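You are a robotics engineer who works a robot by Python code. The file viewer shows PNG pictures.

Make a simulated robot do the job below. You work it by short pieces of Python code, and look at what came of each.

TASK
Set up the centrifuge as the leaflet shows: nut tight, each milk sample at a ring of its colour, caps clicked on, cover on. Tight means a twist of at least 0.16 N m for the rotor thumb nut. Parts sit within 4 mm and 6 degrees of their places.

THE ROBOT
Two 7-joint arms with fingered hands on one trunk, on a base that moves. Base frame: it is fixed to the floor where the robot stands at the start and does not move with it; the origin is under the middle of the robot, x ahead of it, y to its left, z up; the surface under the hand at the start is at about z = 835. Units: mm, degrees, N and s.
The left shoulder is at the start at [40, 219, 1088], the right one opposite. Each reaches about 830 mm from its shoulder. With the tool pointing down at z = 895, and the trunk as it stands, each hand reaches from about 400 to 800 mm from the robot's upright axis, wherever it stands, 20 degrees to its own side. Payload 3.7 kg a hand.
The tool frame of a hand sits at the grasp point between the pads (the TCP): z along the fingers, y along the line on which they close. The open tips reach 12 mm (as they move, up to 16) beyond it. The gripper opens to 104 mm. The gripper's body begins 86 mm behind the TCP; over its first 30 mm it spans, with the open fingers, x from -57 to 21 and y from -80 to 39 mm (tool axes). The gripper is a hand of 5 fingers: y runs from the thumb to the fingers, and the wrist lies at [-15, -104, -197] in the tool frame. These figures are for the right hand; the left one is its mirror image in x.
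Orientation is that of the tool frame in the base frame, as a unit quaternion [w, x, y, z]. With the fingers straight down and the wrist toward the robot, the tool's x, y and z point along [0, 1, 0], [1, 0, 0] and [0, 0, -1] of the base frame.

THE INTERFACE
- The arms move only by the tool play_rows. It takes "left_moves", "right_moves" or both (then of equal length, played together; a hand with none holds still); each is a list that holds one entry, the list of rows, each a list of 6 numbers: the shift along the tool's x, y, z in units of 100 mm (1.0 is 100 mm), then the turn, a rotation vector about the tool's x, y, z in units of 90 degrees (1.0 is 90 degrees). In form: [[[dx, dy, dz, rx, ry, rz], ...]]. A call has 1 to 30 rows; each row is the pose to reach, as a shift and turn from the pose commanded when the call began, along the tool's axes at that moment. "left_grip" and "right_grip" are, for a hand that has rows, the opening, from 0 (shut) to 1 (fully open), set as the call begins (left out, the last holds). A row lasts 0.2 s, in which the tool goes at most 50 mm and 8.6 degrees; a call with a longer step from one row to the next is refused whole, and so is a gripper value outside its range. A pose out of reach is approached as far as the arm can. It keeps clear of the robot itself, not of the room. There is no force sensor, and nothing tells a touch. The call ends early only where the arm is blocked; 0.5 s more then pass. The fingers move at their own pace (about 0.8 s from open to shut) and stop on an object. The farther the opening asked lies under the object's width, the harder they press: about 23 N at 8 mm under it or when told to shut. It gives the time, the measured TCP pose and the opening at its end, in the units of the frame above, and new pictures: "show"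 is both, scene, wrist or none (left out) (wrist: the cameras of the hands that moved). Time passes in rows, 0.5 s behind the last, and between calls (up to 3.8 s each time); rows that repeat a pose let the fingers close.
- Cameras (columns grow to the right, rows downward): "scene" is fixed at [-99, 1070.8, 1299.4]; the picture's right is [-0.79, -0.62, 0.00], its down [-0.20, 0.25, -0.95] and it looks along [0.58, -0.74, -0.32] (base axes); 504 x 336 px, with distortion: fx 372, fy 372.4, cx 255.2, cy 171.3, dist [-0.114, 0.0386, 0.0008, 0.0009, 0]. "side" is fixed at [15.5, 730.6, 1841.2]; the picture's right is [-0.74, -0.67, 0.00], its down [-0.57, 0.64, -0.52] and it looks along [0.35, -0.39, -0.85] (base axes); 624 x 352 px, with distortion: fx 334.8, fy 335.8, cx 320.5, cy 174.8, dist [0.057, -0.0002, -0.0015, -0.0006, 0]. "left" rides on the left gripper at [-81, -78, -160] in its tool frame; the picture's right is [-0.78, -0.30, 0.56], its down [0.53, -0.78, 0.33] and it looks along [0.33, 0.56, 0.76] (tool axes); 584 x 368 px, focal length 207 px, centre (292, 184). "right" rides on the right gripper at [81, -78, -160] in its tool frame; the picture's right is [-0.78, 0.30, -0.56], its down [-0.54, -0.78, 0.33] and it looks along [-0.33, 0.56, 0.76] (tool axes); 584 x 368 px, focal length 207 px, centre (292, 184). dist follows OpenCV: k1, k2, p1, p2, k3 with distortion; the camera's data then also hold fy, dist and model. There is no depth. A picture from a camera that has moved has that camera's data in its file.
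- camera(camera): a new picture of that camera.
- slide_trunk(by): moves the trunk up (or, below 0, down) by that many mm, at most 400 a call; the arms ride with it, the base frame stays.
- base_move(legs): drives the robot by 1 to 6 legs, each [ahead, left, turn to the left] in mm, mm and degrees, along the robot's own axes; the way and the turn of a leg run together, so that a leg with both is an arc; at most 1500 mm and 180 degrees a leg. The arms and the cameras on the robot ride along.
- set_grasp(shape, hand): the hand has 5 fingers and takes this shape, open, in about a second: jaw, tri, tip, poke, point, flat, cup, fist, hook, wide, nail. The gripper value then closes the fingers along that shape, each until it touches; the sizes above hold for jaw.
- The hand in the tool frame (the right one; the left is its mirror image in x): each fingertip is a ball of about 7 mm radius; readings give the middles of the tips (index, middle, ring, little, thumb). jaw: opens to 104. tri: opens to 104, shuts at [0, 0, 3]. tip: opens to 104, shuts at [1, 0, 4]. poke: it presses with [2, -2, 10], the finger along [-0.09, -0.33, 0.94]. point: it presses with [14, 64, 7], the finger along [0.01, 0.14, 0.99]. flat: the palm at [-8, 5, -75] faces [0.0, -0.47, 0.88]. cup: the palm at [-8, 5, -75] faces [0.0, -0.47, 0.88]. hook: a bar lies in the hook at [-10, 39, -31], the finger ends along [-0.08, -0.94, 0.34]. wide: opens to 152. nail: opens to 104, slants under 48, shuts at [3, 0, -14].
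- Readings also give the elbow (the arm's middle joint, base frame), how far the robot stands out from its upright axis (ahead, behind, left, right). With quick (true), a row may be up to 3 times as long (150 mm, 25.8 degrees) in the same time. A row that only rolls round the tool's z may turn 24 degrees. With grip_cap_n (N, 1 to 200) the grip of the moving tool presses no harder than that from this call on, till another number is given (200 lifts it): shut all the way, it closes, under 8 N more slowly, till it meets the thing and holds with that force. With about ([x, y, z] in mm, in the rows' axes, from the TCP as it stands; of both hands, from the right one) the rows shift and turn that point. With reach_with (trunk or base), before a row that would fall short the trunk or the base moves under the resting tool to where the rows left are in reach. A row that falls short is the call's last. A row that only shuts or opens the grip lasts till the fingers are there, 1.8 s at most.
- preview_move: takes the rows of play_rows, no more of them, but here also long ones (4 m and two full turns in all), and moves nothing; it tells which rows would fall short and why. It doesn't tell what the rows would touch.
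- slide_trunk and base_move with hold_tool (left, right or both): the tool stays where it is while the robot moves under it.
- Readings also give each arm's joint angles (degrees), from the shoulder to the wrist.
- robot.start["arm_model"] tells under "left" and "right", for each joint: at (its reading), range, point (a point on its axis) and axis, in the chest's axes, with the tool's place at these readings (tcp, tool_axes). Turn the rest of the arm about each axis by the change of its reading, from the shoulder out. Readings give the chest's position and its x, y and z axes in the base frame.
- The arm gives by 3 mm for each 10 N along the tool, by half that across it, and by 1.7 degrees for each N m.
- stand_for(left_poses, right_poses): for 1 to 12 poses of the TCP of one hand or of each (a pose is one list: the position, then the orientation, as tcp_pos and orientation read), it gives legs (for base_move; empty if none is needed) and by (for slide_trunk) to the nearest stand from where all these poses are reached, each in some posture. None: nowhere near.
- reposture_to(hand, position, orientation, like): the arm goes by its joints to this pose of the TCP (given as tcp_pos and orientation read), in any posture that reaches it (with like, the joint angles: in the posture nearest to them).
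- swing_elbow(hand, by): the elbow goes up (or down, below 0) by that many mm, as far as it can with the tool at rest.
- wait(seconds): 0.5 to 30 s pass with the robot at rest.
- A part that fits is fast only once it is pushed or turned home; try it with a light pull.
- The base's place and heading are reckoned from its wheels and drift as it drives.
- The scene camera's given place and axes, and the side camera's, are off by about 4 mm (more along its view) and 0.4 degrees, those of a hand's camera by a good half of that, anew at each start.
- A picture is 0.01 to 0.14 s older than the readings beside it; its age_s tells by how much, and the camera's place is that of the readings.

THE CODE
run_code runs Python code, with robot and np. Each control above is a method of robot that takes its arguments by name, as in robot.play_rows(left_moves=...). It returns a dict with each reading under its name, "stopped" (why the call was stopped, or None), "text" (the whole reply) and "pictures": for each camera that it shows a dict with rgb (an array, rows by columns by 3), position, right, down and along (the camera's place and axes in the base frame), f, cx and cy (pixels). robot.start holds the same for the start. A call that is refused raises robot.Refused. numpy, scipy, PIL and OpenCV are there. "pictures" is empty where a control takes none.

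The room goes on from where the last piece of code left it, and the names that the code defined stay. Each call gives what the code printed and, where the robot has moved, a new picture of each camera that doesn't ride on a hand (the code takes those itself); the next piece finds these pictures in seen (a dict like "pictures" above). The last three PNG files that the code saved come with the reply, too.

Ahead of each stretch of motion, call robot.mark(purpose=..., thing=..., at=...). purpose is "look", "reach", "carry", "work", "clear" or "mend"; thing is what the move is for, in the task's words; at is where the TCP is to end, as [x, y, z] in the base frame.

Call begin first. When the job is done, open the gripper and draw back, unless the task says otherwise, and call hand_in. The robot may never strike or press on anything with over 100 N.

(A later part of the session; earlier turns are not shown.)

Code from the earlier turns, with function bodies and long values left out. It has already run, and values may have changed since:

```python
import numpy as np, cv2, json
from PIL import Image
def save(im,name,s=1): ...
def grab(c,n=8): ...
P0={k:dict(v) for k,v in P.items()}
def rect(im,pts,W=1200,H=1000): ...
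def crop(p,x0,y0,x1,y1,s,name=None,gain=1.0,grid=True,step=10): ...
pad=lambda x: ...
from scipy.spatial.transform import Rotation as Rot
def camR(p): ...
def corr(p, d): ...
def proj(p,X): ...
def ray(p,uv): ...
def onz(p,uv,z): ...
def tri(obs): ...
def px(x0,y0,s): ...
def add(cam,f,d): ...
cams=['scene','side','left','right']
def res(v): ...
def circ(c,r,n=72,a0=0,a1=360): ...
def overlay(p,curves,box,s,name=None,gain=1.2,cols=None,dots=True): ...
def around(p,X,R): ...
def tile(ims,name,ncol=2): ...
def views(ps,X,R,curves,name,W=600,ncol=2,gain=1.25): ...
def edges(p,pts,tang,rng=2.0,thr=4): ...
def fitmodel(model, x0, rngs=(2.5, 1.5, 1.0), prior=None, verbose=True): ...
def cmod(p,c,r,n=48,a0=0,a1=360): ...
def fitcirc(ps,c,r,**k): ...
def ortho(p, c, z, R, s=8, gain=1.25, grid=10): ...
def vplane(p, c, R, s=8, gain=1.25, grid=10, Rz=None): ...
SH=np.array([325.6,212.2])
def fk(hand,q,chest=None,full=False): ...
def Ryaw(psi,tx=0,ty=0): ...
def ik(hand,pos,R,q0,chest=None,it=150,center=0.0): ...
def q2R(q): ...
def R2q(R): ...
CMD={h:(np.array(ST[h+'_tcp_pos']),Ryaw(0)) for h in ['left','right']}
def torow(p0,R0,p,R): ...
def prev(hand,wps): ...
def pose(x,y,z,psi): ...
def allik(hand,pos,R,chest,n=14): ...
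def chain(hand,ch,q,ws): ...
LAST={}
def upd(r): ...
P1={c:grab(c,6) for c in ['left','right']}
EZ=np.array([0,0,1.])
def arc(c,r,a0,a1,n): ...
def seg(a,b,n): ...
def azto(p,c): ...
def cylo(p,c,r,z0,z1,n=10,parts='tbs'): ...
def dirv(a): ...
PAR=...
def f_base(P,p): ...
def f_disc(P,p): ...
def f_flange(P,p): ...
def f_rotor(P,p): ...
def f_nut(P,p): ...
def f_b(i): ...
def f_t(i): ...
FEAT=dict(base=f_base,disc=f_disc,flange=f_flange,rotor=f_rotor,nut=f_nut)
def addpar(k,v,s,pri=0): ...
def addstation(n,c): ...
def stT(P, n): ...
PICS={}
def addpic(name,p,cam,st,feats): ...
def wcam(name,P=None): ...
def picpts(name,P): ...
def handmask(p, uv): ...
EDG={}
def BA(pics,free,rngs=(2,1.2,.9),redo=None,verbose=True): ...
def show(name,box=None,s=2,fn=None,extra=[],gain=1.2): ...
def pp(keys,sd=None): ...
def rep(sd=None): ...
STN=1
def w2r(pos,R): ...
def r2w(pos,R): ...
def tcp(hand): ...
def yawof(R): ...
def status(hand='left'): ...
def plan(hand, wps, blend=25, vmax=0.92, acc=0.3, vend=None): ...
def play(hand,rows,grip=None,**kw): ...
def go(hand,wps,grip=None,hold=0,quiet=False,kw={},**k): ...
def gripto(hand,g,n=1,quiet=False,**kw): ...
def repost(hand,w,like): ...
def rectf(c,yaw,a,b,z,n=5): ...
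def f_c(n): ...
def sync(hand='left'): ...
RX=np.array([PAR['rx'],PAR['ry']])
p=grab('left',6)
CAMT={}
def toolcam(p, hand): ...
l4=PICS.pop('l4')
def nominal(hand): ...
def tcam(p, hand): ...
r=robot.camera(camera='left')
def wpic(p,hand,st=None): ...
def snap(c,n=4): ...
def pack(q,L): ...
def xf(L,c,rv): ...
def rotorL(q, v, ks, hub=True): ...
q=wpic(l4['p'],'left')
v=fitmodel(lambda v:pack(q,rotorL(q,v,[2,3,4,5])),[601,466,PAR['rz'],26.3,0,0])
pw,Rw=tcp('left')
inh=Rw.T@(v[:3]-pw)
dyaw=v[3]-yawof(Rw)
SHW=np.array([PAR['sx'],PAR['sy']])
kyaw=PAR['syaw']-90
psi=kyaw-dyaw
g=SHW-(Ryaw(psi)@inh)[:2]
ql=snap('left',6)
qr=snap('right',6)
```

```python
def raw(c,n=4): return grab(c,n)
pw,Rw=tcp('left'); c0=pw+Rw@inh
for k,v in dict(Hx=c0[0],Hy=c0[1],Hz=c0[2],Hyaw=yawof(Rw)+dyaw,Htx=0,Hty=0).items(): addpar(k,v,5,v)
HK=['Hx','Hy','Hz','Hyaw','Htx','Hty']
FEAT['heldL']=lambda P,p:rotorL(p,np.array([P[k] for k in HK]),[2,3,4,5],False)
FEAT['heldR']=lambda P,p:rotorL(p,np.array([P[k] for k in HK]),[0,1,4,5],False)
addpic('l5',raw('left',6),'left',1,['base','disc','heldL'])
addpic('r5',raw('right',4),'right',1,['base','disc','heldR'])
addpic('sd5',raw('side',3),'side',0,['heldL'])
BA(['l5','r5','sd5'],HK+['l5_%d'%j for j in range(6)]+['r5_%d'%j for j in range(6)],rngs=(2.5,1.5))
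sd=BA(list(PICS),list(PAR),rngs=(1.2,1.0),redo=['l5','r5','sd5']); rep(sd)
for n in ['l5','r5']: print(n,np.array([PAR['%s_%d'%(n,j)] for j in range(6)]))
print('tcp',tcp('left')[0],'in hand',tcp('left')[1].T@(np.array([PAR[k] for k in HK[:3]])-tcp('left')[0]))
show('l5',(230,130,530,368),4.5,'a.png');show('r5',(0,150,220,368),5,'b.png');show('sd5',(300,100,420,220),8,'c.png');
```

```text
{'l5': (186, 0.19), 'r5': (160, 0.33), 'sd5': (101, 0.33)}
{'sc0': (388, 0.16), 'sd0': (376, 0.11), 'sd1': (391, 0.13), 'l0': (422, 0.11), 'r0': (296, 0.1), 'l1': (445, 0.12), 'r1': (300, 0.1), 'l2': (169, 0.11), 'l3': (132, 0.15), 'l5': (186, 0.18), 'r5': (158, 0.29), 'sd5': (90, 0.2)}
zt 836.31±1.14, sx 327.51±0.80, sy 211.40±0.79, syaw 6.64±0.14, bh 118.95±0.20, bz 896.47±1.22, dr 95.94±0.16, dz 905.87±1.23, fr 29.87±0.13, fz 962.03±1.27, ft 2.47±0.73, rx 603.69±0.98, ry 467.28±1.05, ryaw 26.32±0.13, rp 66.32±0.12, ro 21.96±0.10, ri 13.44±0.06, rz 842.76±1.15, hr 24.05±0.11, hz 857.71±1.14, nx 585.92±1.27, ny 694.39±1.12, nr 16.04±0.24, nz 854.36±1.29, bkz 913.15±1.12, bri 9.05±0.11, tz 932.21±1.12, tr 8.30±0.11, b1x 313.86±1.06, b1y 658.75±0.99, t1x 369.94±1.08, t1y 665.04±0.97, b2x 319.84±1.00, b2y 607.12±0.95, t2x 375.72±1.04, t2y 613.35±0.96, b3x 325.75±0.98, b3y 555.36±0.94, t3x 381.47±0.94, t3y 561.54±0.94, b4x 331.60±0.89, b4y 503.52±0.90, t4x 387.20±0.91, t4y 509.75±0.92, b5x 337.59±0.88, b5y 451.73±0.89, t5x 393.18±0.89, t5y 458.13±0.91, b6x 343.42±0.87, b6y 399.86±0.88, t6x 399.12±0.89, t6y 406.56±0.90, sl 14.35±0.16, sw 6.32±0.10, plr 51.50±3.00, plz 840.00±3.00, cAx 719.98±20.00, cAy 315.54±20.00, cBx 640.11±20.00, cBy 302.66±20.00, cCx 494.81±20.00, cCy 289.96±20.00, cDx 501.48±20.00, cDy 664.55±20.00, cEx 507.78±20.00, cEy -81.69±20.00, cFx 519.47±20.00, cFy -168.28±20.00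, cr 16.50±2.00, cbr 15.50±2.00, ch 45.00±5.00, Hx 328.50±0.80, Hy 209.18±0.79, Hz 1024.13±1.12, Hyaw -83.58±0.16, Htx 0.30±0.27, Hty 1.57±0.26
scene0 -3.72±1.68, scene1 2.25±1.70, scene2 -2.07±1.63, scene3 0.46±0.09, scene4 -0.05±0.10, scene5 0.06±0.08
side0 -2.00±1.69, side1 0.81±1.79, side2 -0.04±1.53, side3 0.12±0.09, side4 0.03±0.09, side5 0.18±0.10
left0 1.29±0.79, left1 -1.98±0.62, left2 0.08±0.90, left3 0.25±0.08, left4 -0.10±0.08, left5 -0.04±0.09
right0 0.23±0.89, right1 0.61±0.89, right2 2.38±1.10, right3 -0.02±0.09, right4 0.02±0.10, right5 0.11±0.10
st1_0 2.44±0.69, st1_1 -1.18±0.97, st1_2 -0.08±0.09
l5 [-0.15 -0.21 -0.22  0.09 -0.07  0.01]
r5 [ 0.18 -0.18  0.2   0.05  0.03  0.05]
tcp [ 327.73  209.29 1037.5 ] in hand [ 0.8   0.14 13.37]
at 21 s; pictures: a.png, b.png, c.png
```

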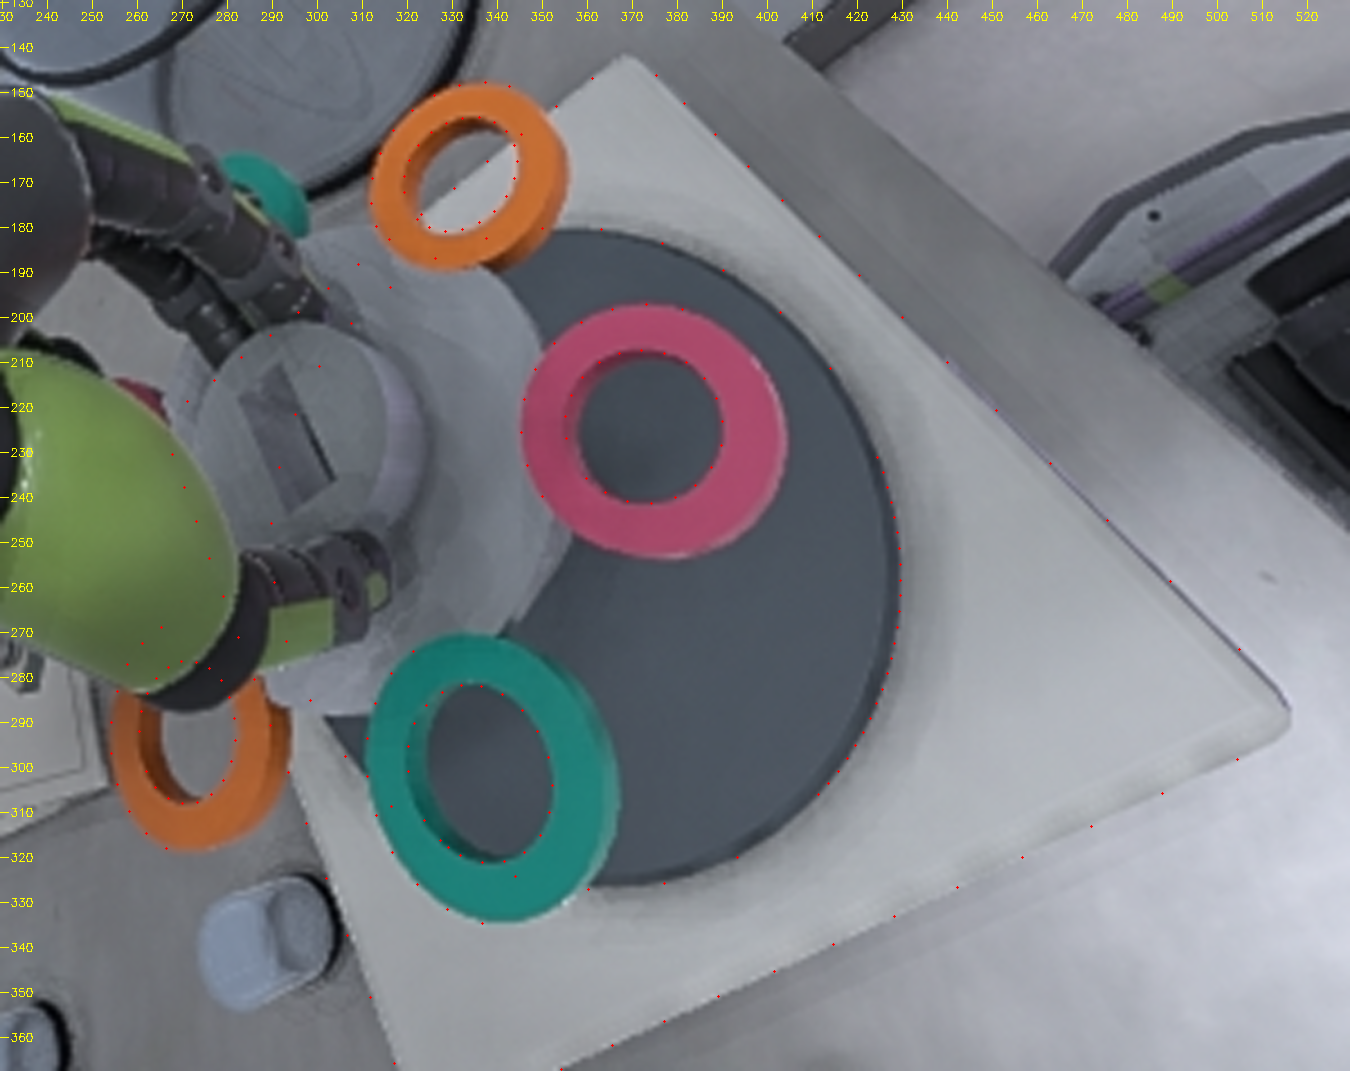

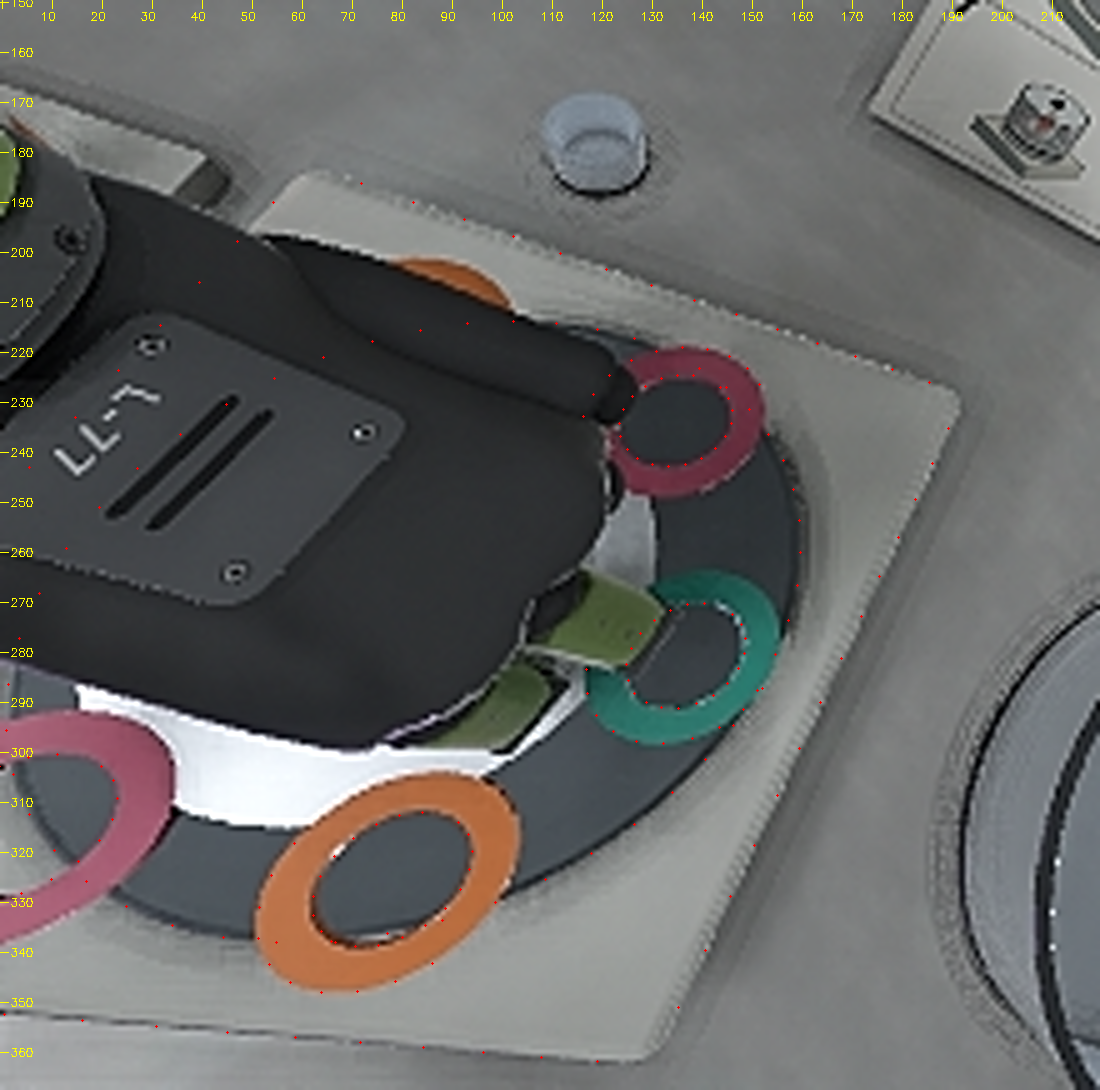

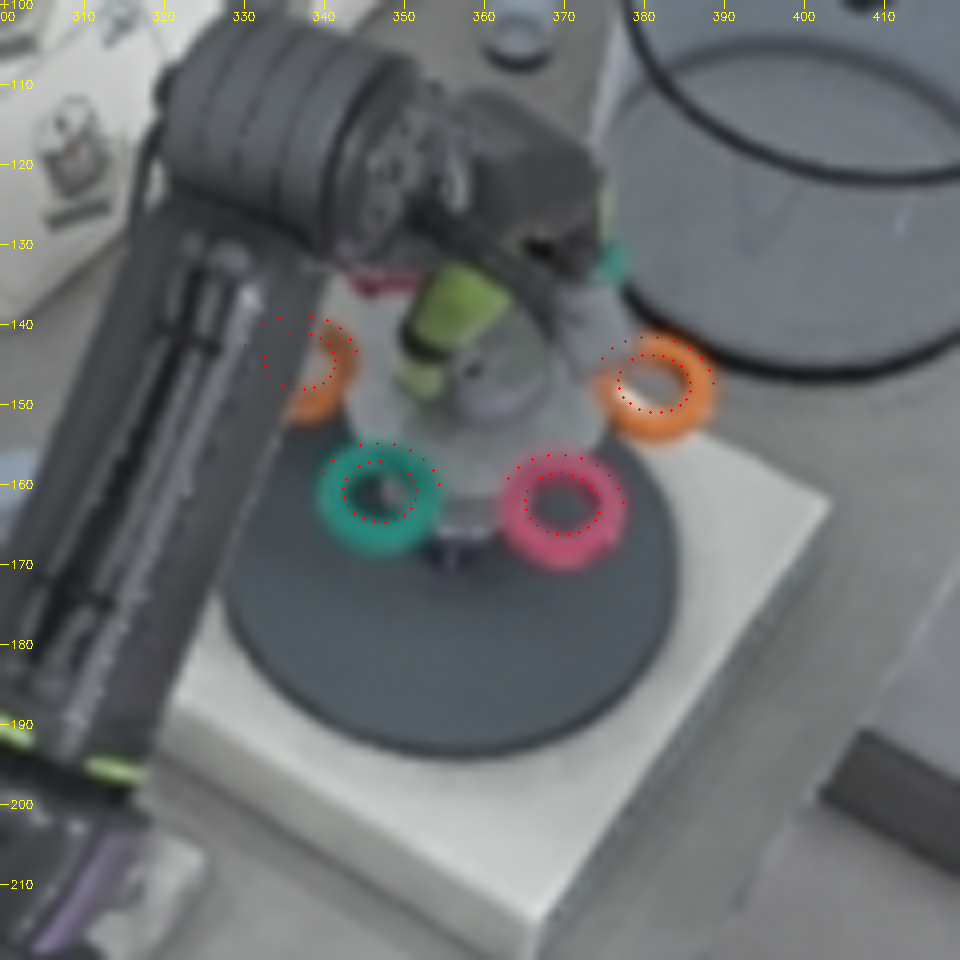

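```python
from matplotlib.path import Path as MPath
```

```text
Traceback (most recent call last):
  File "code24", line 2, in <module>
    from matplotlib.path import Path as MPath
ModuleNotFoundError: No module named 'matplotlib'
at 21 s; pictures: none, as the robot has not moved
```

```python
def polymask(shape,polys,f=lambda x,y:(x,y)):
    m=np.zeros(shape[:2],np.uint8)
    for pl in polys: cv2.fillPoly(m,[np.round([f(*u) for u in pl]).astype(np.int32)],1)
    return m
_edges=edges
def edges(p,pts,tang,rng=2.0,thr=4):
    e,n,ok=_edges(p,pts,tang,rng,thr)
    if p.get('mask') is not None:
        m=p['mask']; i=np.clip(np.round(e).astype(int),0,[m.shape[1]-1,m.shape[0]-1]); ok=ok&(m[i[:,1],i[:,0]]==0)
    return e,n,ok
HANDL=[[(0,470),(180,470),(350,350),(440,290),(500,295),(560,315),(615,385),(610,410),(560,430),(575,495),(640,490),(645,540),(580,570),(540,585),(440,550),(400,640),(340,736),(0,736)]]
mL=polymask((368,584),HANDL,px(0,0,2))
PICS['l4']=l4; l4['p']['mask']=mL; PICS.pop('l4')
PICS['l3']['p']['mask']=polymask((368,584),[[(0,470),(180,470),(350,350),(440,290),(500,295),(560,315),(605,375),(600,400),(560,420),(575,500),(645,500),(645,555),(580,575),(540,585),(440,550),(400,640),(340,736),(0,736)]],px(0,0,2))
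PICS['l2']['p']['mask']=polymask((368,584),[[(440,410),(520,420),(580,500),(640,540),(668,600),(650,620),(440,550)]],px(0,0,2))
PICS['l5']['p']['mask']=mL
mR=polymask((368,584),[[(0,130),(100,170),(270,228),(520,310),(645,365),(645,410),(612,440),(612,550),(675,595),(675,625),(635,690),(590,700),(510,760),(350,758),(0,668)]],px(0,150,5))
PICS['r5']['p']['mask']=mR
PICS['sd5']['p']['mask']=polymask((352,624),[[(0,0),(340,0),(340,300),(285,440),(0,960)]],px(300,100,8))
# rounded rims
def rounded(p,pts,tg,out,rho):
    # pts on the sharp corner; 'out' = outward unit vectors (horizontal); top edge with fillet rho
    c=pts-rho*out-rho*EZ; v=c-p['position']; n=np.cross(v,tg); n/=np.linalg.norm(n,axis=1,keepdims=True)
    n*=np.sign(((out+EZ)*n).sum(1))[:,None]
    return c+rho*n,tg
addpar('brho',3,3,3);addpar('drho',.5,1.5,.5);addpar('rt',8,1,8)
def f_base(P,p):
    c=np.array([P['sx'],P['sy']]);o=[]
    co=[np.r_[c+P['bh']*2**.5*dirv(P['syaw']+45+90*k),P['bz']] for k in range(5)]
    for k in range(4):
        nrm=dirv(P['syaw']+90+90*k)
        if np.dot(p['position0'][:2]-(SH+118*dirv(6.6+90+90*k)),dirv(6.6+90+90*k))<0:
            a,t=seg(co[k],co[k+1],14); o.append(rounded(p,a,t,np.tile(np.r_[nrm,0],(14,1)),P['brho']))
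    return o
FEAT['base']=f_base
def ringL(p,e,z,ro,ri,th,n=10):
    az,d=azto(p,e)
    L=[arc([*e,z],ro,az+90,az+270,n),arc([*e,z-th],ro,az-70,az+70,n),arc([*e,z],ri,az-80,az+80,n),arc([*e,z-th],ri,az+115,az+245,n)]
    return L
def rotorL(q,v,ks,hub=False,P=None):
    P=P or PAR;L=[]
    qq=dict(position=q['position']-np.r_[v[:2],0])
    for k in ks:
        e=P['rp']*dirv(v[3]+60*k)
        for a,t in ringL(qq,e,0,P['ro'],P['ri'],P['rt']): L.append((a,t))
    return xf(L,v[:3],[v[4],v[5],0])
FEAT['heldL']=lambda P,p:rotorL(p,np.array([P[k] for k in HK]),[2,3,4,5],P=P)
FEAT['heldR']=lambda P,p:rotorL(p,np.array([P[k] for k in HK]),[0,1,4,5],P=P)
for k in list(PAR):
    pass
EDG.clear()
BA(['l5','r5','sd5'],HK+['rt','brho'],rngs=(1.5,))
sd=BA(list(PICS),list(PAR),rngs=(1.2,.9)); 
pp('zt sx sy syaw bh bz brho dr dz fr fz rp ro ri rt rz hz'.split()+HK,sd)
for c in cams: pp([c+str(j) for j in range(6)],sd)
for n in ['l5','r5']: print(n,np.array([PAR['%s_%d'%(n,j)] for j in range(6)]))
print('tcp',tcp('left')[0],'in hand',tcp('left')[1].T@(np.array([PAR[k] for k in HK[:3]])-tcp('left')[0]))
v0=np.array([PAR[k] for k in HK])
for n,ks in (('l5',[2,3,4,5]),('r5',[0,1,4,5])):
    q=wcam(n); fitmodel(lambda v:pack(q,rotorL(q,v,ks)),v0,rngs=(1,))
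show('l5',(230,130,530,368),4.5,'a.png');show('r5',(0,150,220,368),5,'b.png')
q=wcam('r1'); c=np.array([PAR['sx'],PAR['sy']])
tile([ortho(wcam('r0'),c,PAR['fz']+22,22,25,grid=5),ortho(q,c,PAR['fz']+22,22,25,grid=5)],'c.png')
```

```text
{'l5': (209, 0.16), 'r5': (176, 0.28), 'sd5': (125, 0.21)}
{'sc0': (390, 0.12), 'sd0': (374, 0.1), 'sd1': (391, 0.1), 'l0': (424, 0.11), 'r0': (298, 0.1), 'l1': (448, 0.1), 'r1': (299, 0.1), 'l2': (157, 0.1), 'l3': (111, 0.11), 'l5': (206, 0.12), 'r5': (171, 0.19), 'sd5': (119, 0.17)}
zt 836.43±1.14, sx 327.16±0.81, sy 211.66±0.81, syaw 6.62±0.13, bh 119.82±0.31, bz 898.05±1.21, brho 5.85±1.09, dr 96.13±0.20, dz 904.98±1.30, fr 29.86±0.13, fz 961.75±1.30, rp 66.16±0.12, ro 21.93±0.07, ri 13.46±0.05, rt 7.23±0.30, rz 842.75±1.15, hz 857.74±1.15, Hx 328.08±0.82, Hy 209.51±0.82, Hz 1023.98±1.16, Hyaw -83.60±0.16, Htx 0.33±0.25, Hty 1.50±0.23
scene0 -3.49±1.67, scene1 1.26±1.69, scene2 -0.92±1.58, scene3 0.39±0.09, scene4 -0.04±0.10, scene5 0.03±0.08
side0 -1.57±1.67, side1 0.76±1.74, side2 1.53±1.54, side3 0.10±0.09, side4 0.03±0.09, side5 0.19±0.10
left0 1.34±0.78, left1 -1.98±0.61, left2 0.35±0.90, left3 0.20±0.09, left4 -0.06±0.08, left5 -0.00±0.09
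right0 -0.53±0.99, right1 0.26±0.88, right2 2.16±1.08, right3 -0.04±0.09, right4 0.06±0.10, right5 0.05±0.10
l5 [-0.25 -0.26 -0.41  0.06 -0.01  0.  ]
r5 [ 0.02 -0.07  0.31  0.05  0.04  0.05]
tcp [ 327.47  209.26 1037.5 ] in hand [ 0.64 -0.22 13.52]
 fit [ 328.14  209.44 1023.82  -83.61    0.2     1.34] n 139 med 0.12
 fit [ 328.02  209.53 1024.52  -83.59    0.35    1.03] n 110 med 0.2
at 21 s; pictures: a.png, b.png
```

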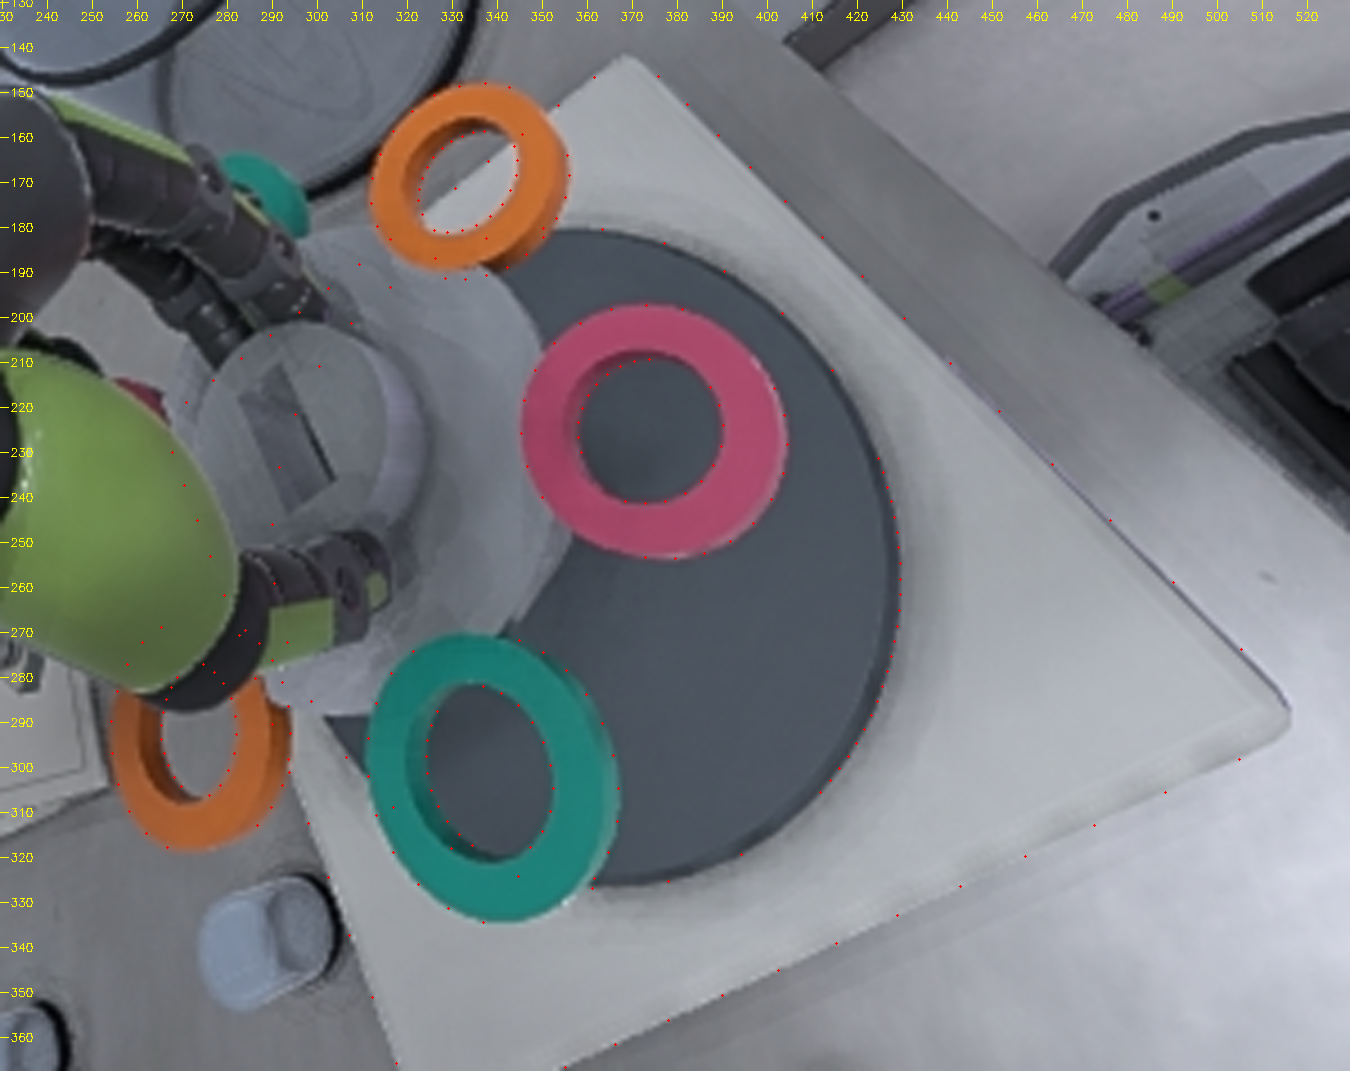

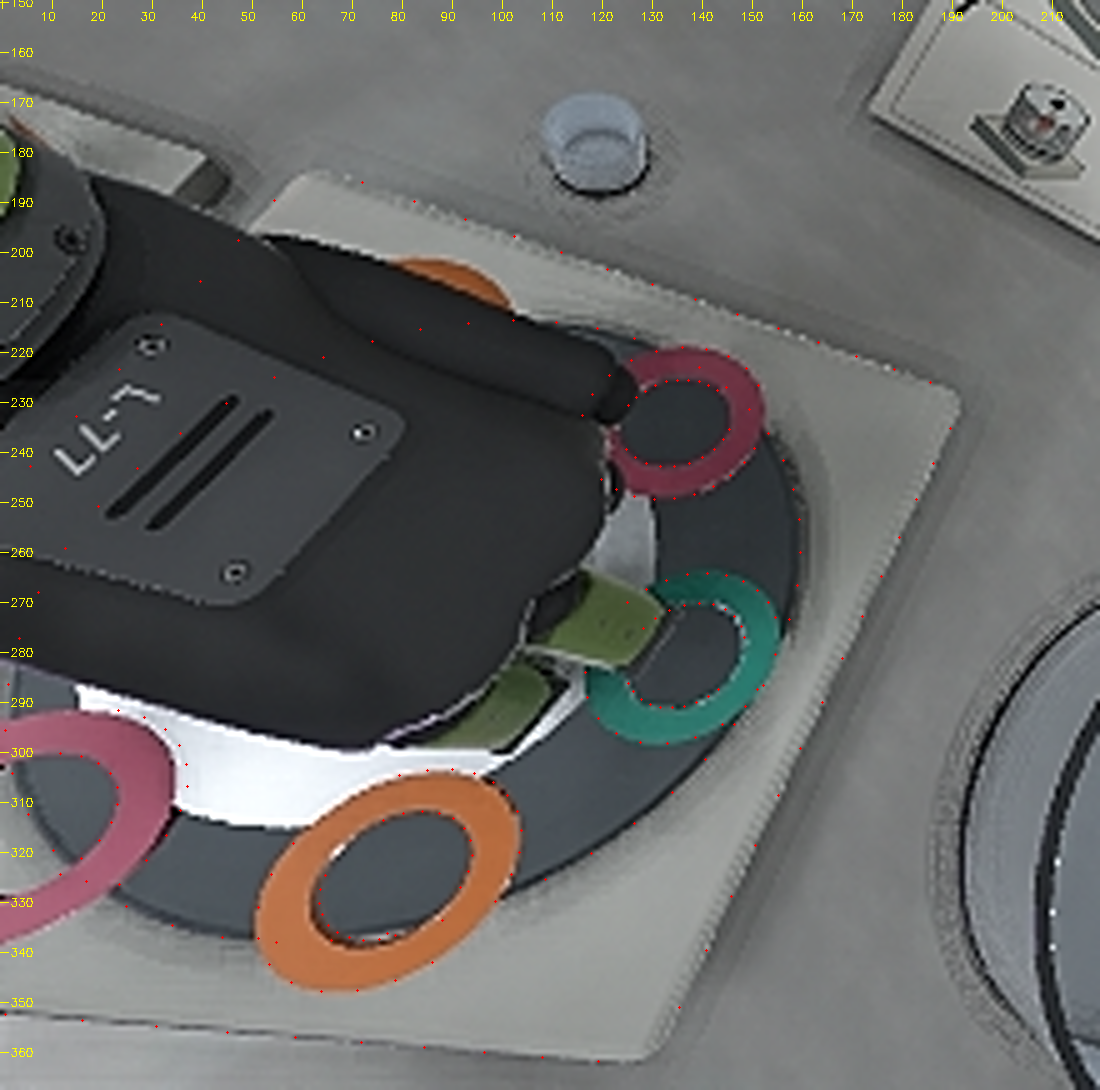

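```python
c=np.array([PAR['sx'],PAR['sy']])
kz=PAR['fz']+22
ims=[]
for n in ['r0','r1','l0','l1']:
    q=wcam(n)
    if n[0]=='r': v=fitmodel(lambda v:pack(q,rectf(v[:2],v[2],v[3],v[4],kz,12)),[*c,96.6,13.8,5.7],rngs=(1.5,1))
    im=ortho(q,c,kz,22,13,grid=5)
    for a,_ in rectf(c,96.62,14,6,kz,16):
        for x in a: cv2.circle(im,(int((c[1]-x[1]+22)*13),int((c[0]-x[0]+22)*13)),1,(255,0,0),-1)
    ims.append(im)
tile(ims,'key.png')
Image.fromarray(vplane(wcam('sc0'),[*c,975],35,12,grid=5)).save('key2.png')
crop(P1['left'],520,10,584,85,14,'key3.png',1.4);
```

```text
fit [327.2  211.76  96.7   13.26   5.72] n 36 med 0.17
 fit [327.16 212.13 100.71  13.66   4.97] n 31 med 0.17
at 21 s; pictures: key.png, key2.png, key3.png
```

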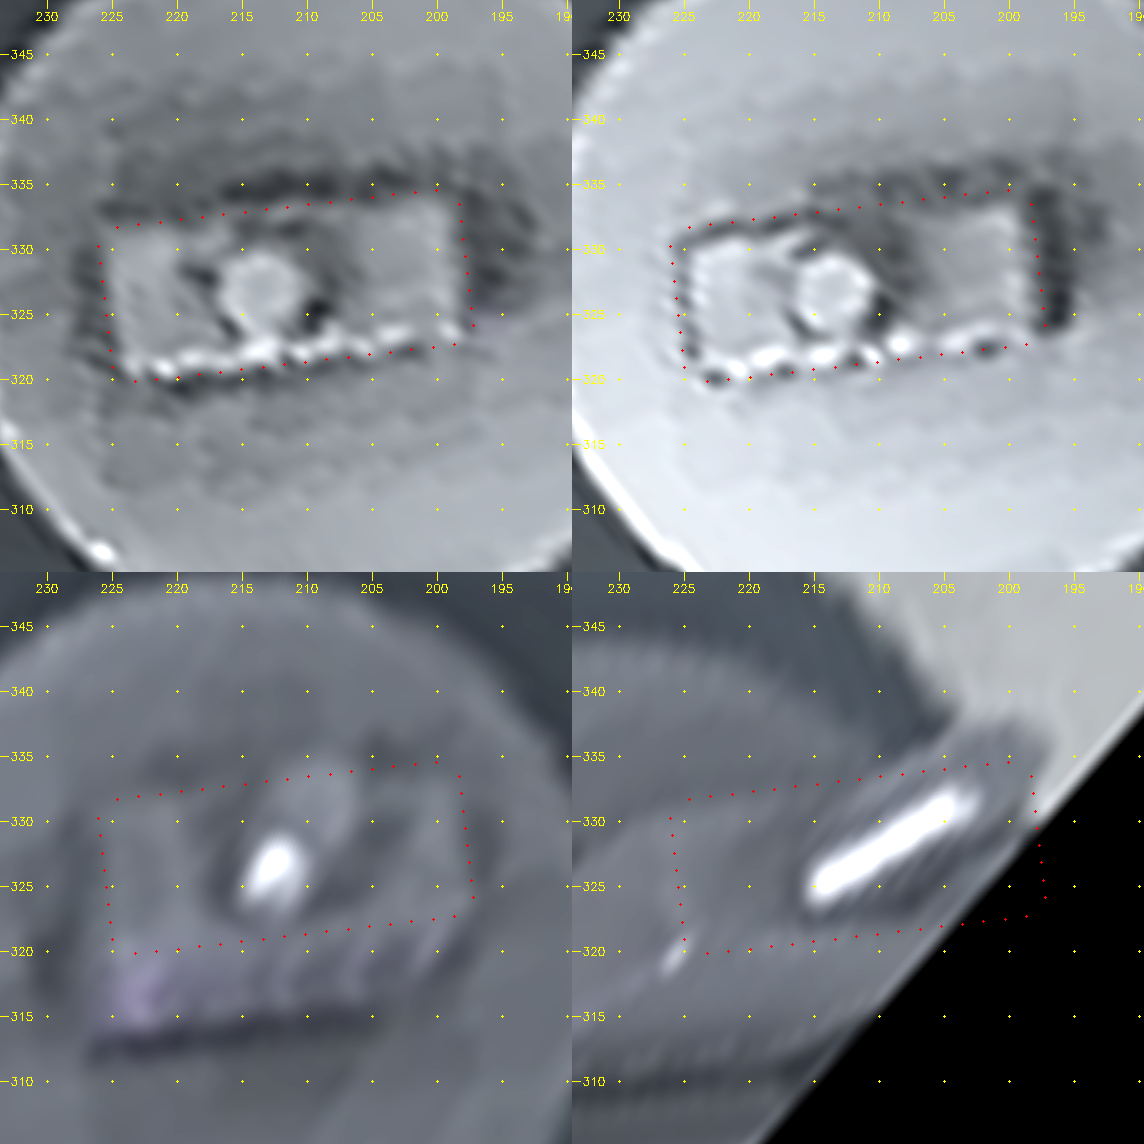

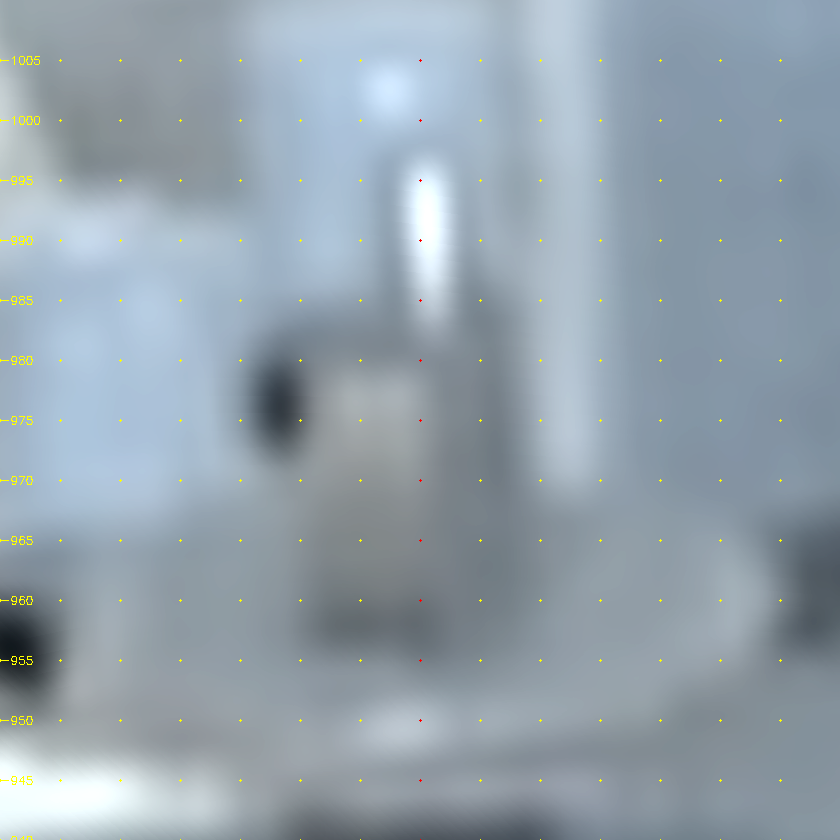

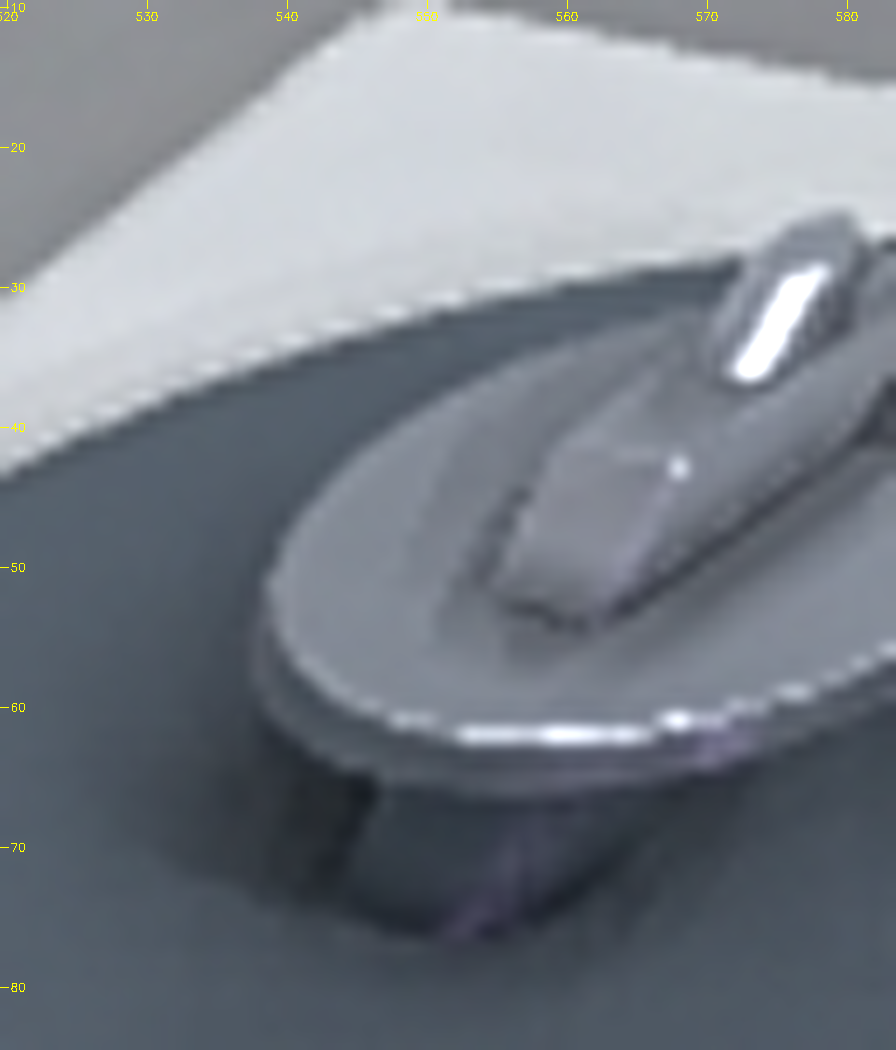

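```python
_Ryaw=Ryaw
def Ryaw(psi,tx=0,ty=0):
    if np.ndim(psi)==2: return psi
    return _Ryaw(psi,tx,ty)
def cmdw(hand='left'): return r2w(*CMD[hand])
def rel(d,rv=(0,0,0),hand='left'):
    p,R=cmdw(hand); p=p+np.array(d,float)
    return [p[0],p[1],p[2],Rot.from_rotvec(np.radians(rv)).as_matrix()@R]
def regcam(p,cam,feats,mask=None,verbose=True):
    # register a new picture on static features (small pose change), return world camera
    q=wpic(p,cam); q['mask']=mask
    def mk(d):
        qq=corr(q,d); qq['position0']=q['position0']; return qq
    def model(d):
        qq=mk(d); return pack(qq,[x for f in feats for x in FEAT[f](PAR,qq)])
    d=fitmodel(model,np.zeros(6),rngs=(1.5,1),prior=lambda d:.15*d/np.array([.5,.5,.5,.12,.12,.12]),verbose=verbose)
    return mk(d)
def meas_rotor(v0):
    ql=regcam(raw('left',5),'left',['base','disc'],mL); qr=regcam(raw('right',3),'right',['base','disc'],mR)
    a=fitmodel(lambda v:pack(ql,rotorL(ql,v,[2,3,4,5])),v0,rngs=(2,1))
    b=fitmodel(lambda v:pack(qr,rotorL(qr,v,[0,1,4,5])),v0,rngs=(2,1))
    v=fitmodel(lambda v:pack(ql,rotorL(ql,v,[2,3,4,5]))+pack(qr,rotorL(qr,v,[0,1,4,5])),a,rngs=(1.5,1))
    return v,ql,qr
d=np.array([327.2-328.1-.3,211.75-209.5,0])
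rv=(-.3,-1.3,.2)
go('left',[rel(d+[0,0,-12],rv),rel(d+[0,0,-30],rv)],acc=.1,blend=8,hold=1)
pw,Rw=tcp('left')
v,ql,qr=meas_rotor([327.2,211.7,pw[2]-13.5,-83.4,0,0])
overlay(ql,[pack(ql,rotorL(ql,v,[2,3,4,5]))[0][1]],(230,130,530,368),4.5,'a.png');crop(qr,0,150,220,368,5,'b.png',1.3);
```

```text
5 rows t 22.5 left tcp [ 324.77  211.76 1007.4 ] yaw -89.5 zaxis [ 1.26 -0.34] | cmd [ 325.    211.59 1008.  ] yaw -89.3 w 34.9 stopped None
   tips [[-9.1, 23.9, 3.8], [7.7, 25.9, 4.4], [24.9, -5.5, -66.2], [36.5, -5.1, -70.6], [1.7, -30.0, 2.7]] q [ 83.  14. -59.  94.  92. -83. -12.]
 fit [-1.8  -0.13  1.08  0.12  0.22 -0.04] n 70 med 0.14
 fit [-0.16 -0.14  0.31 -0.05  0.09  0.15] n 73 med 0.15
 fit [327.32 211.2  994.03 -86.02  -0.28   1.23] n 136 med 0.1
 fit [326.75 211.69 994.25 -85.93  -0.35  -0.75] n 91 med 0.16
 fit [327.13 211.35 994.38 -86.07  -0.12   1.5 ] n 248 med 0.2
at 23 s; pictures: scene, side, a.png, b.png
```

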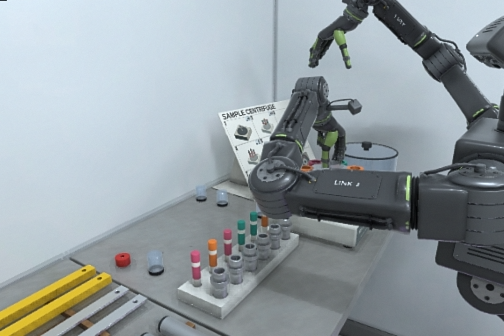

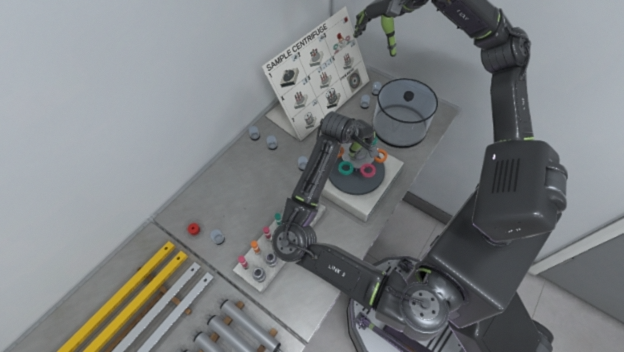

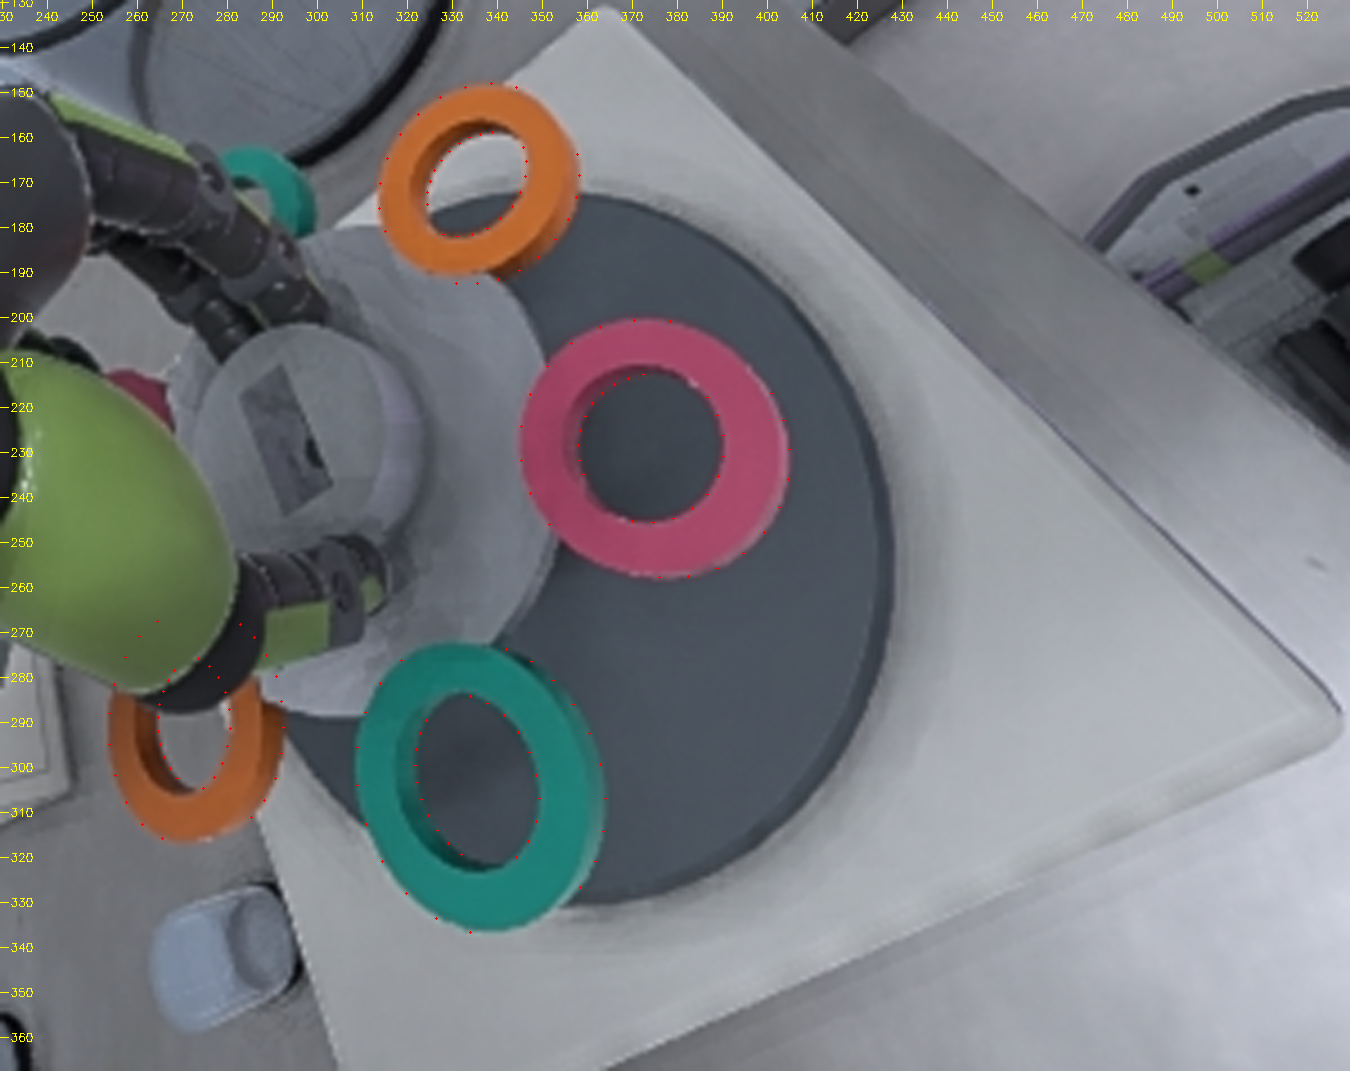

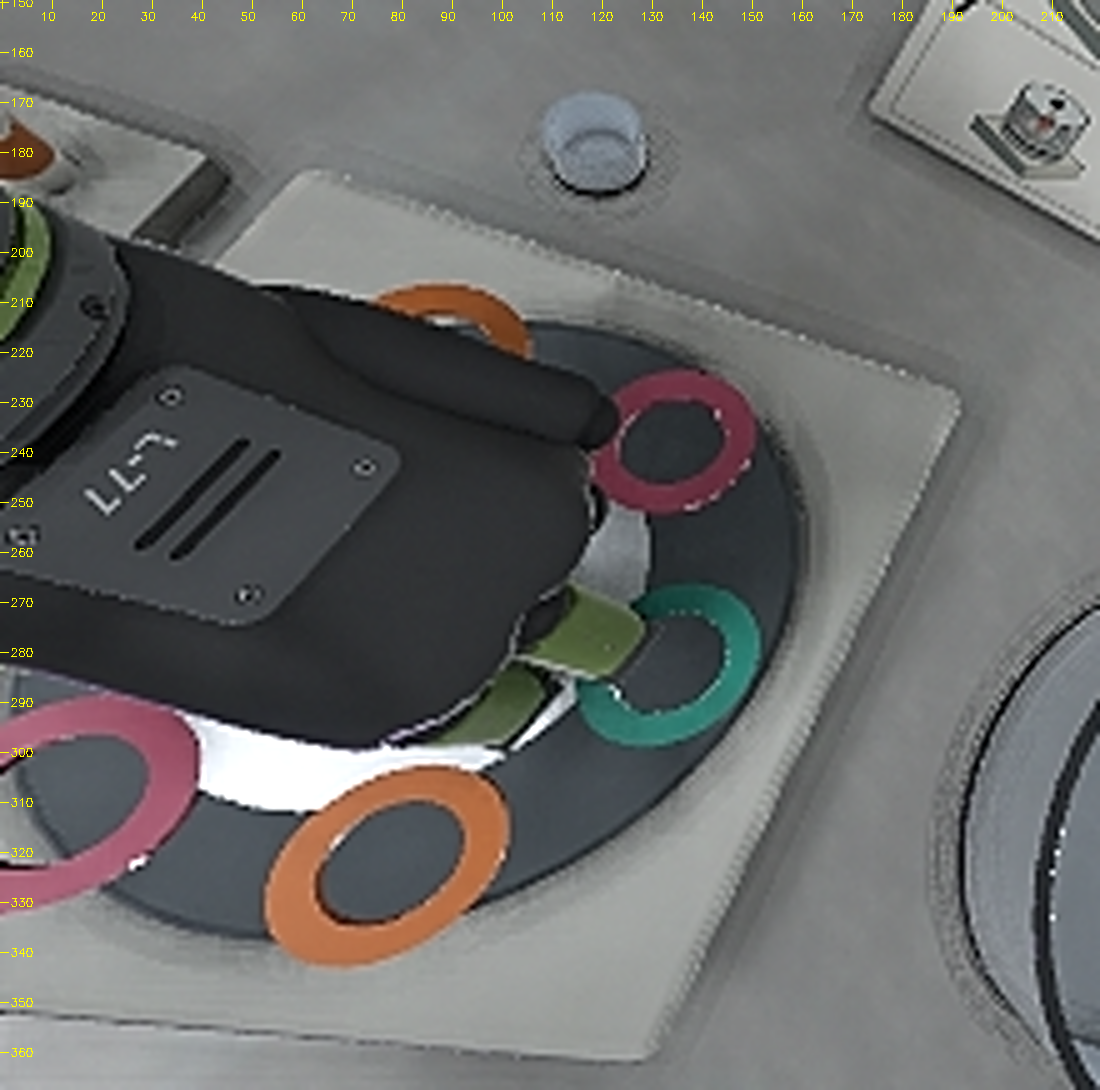

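```python
go('left',[rel([0,.3,-2.5],(0,0,2.7))],acc=.1,hold=0)
pw,Rw=tcp('left')
v,ql,qr=meas_rotor([327.2,211.7,pw[2]-13.3,-83.4,0,.5])
overlay(ql,[pack(ql,rotorL(ql,v,[2,3,4,5]))[0][1]],(230,130,530,368),4.5,'a.png');
```

```text
3 rows t 23.4 left tcp [ 324.47  211.66 1005.7 ] yaw -86.9 zaxis [ 1.15 -0.08] | cmd [ 325.    211.89 1005.5 ] yaw -86.6 w 34.9 stopped None
   tips [[-9.1, 23.9, 3.8], [7.7, 25.9, 4.4], [24.9, -5.5, -66.2], [36.5, -5.1, -70.6], [-0.9, -29.5, 3.0]] q [ 83.  15. -59.  95.  90. -83.  -8.]
 fit [-0.27 -0.85  0.89 -0.04  0.1  -0.02] n 75 med 0.15
 fit [-0.12 -0.13  0.31 -0.05  0.09  0.15] n 70 med 0.15
 fit [325.49 211.6  996.04 -82.27   0.94  -1.26] n 88 med 0.23
 fit [325.53 212.12 992.3  -81.64  -0.21   0.52] n 105 med 0.22
 fit [325.3  212.03 995.96 -81.63   1.36  -1.3 ] n 205 med 0.28
at 23 s; pictures: scene, side, a.png
```

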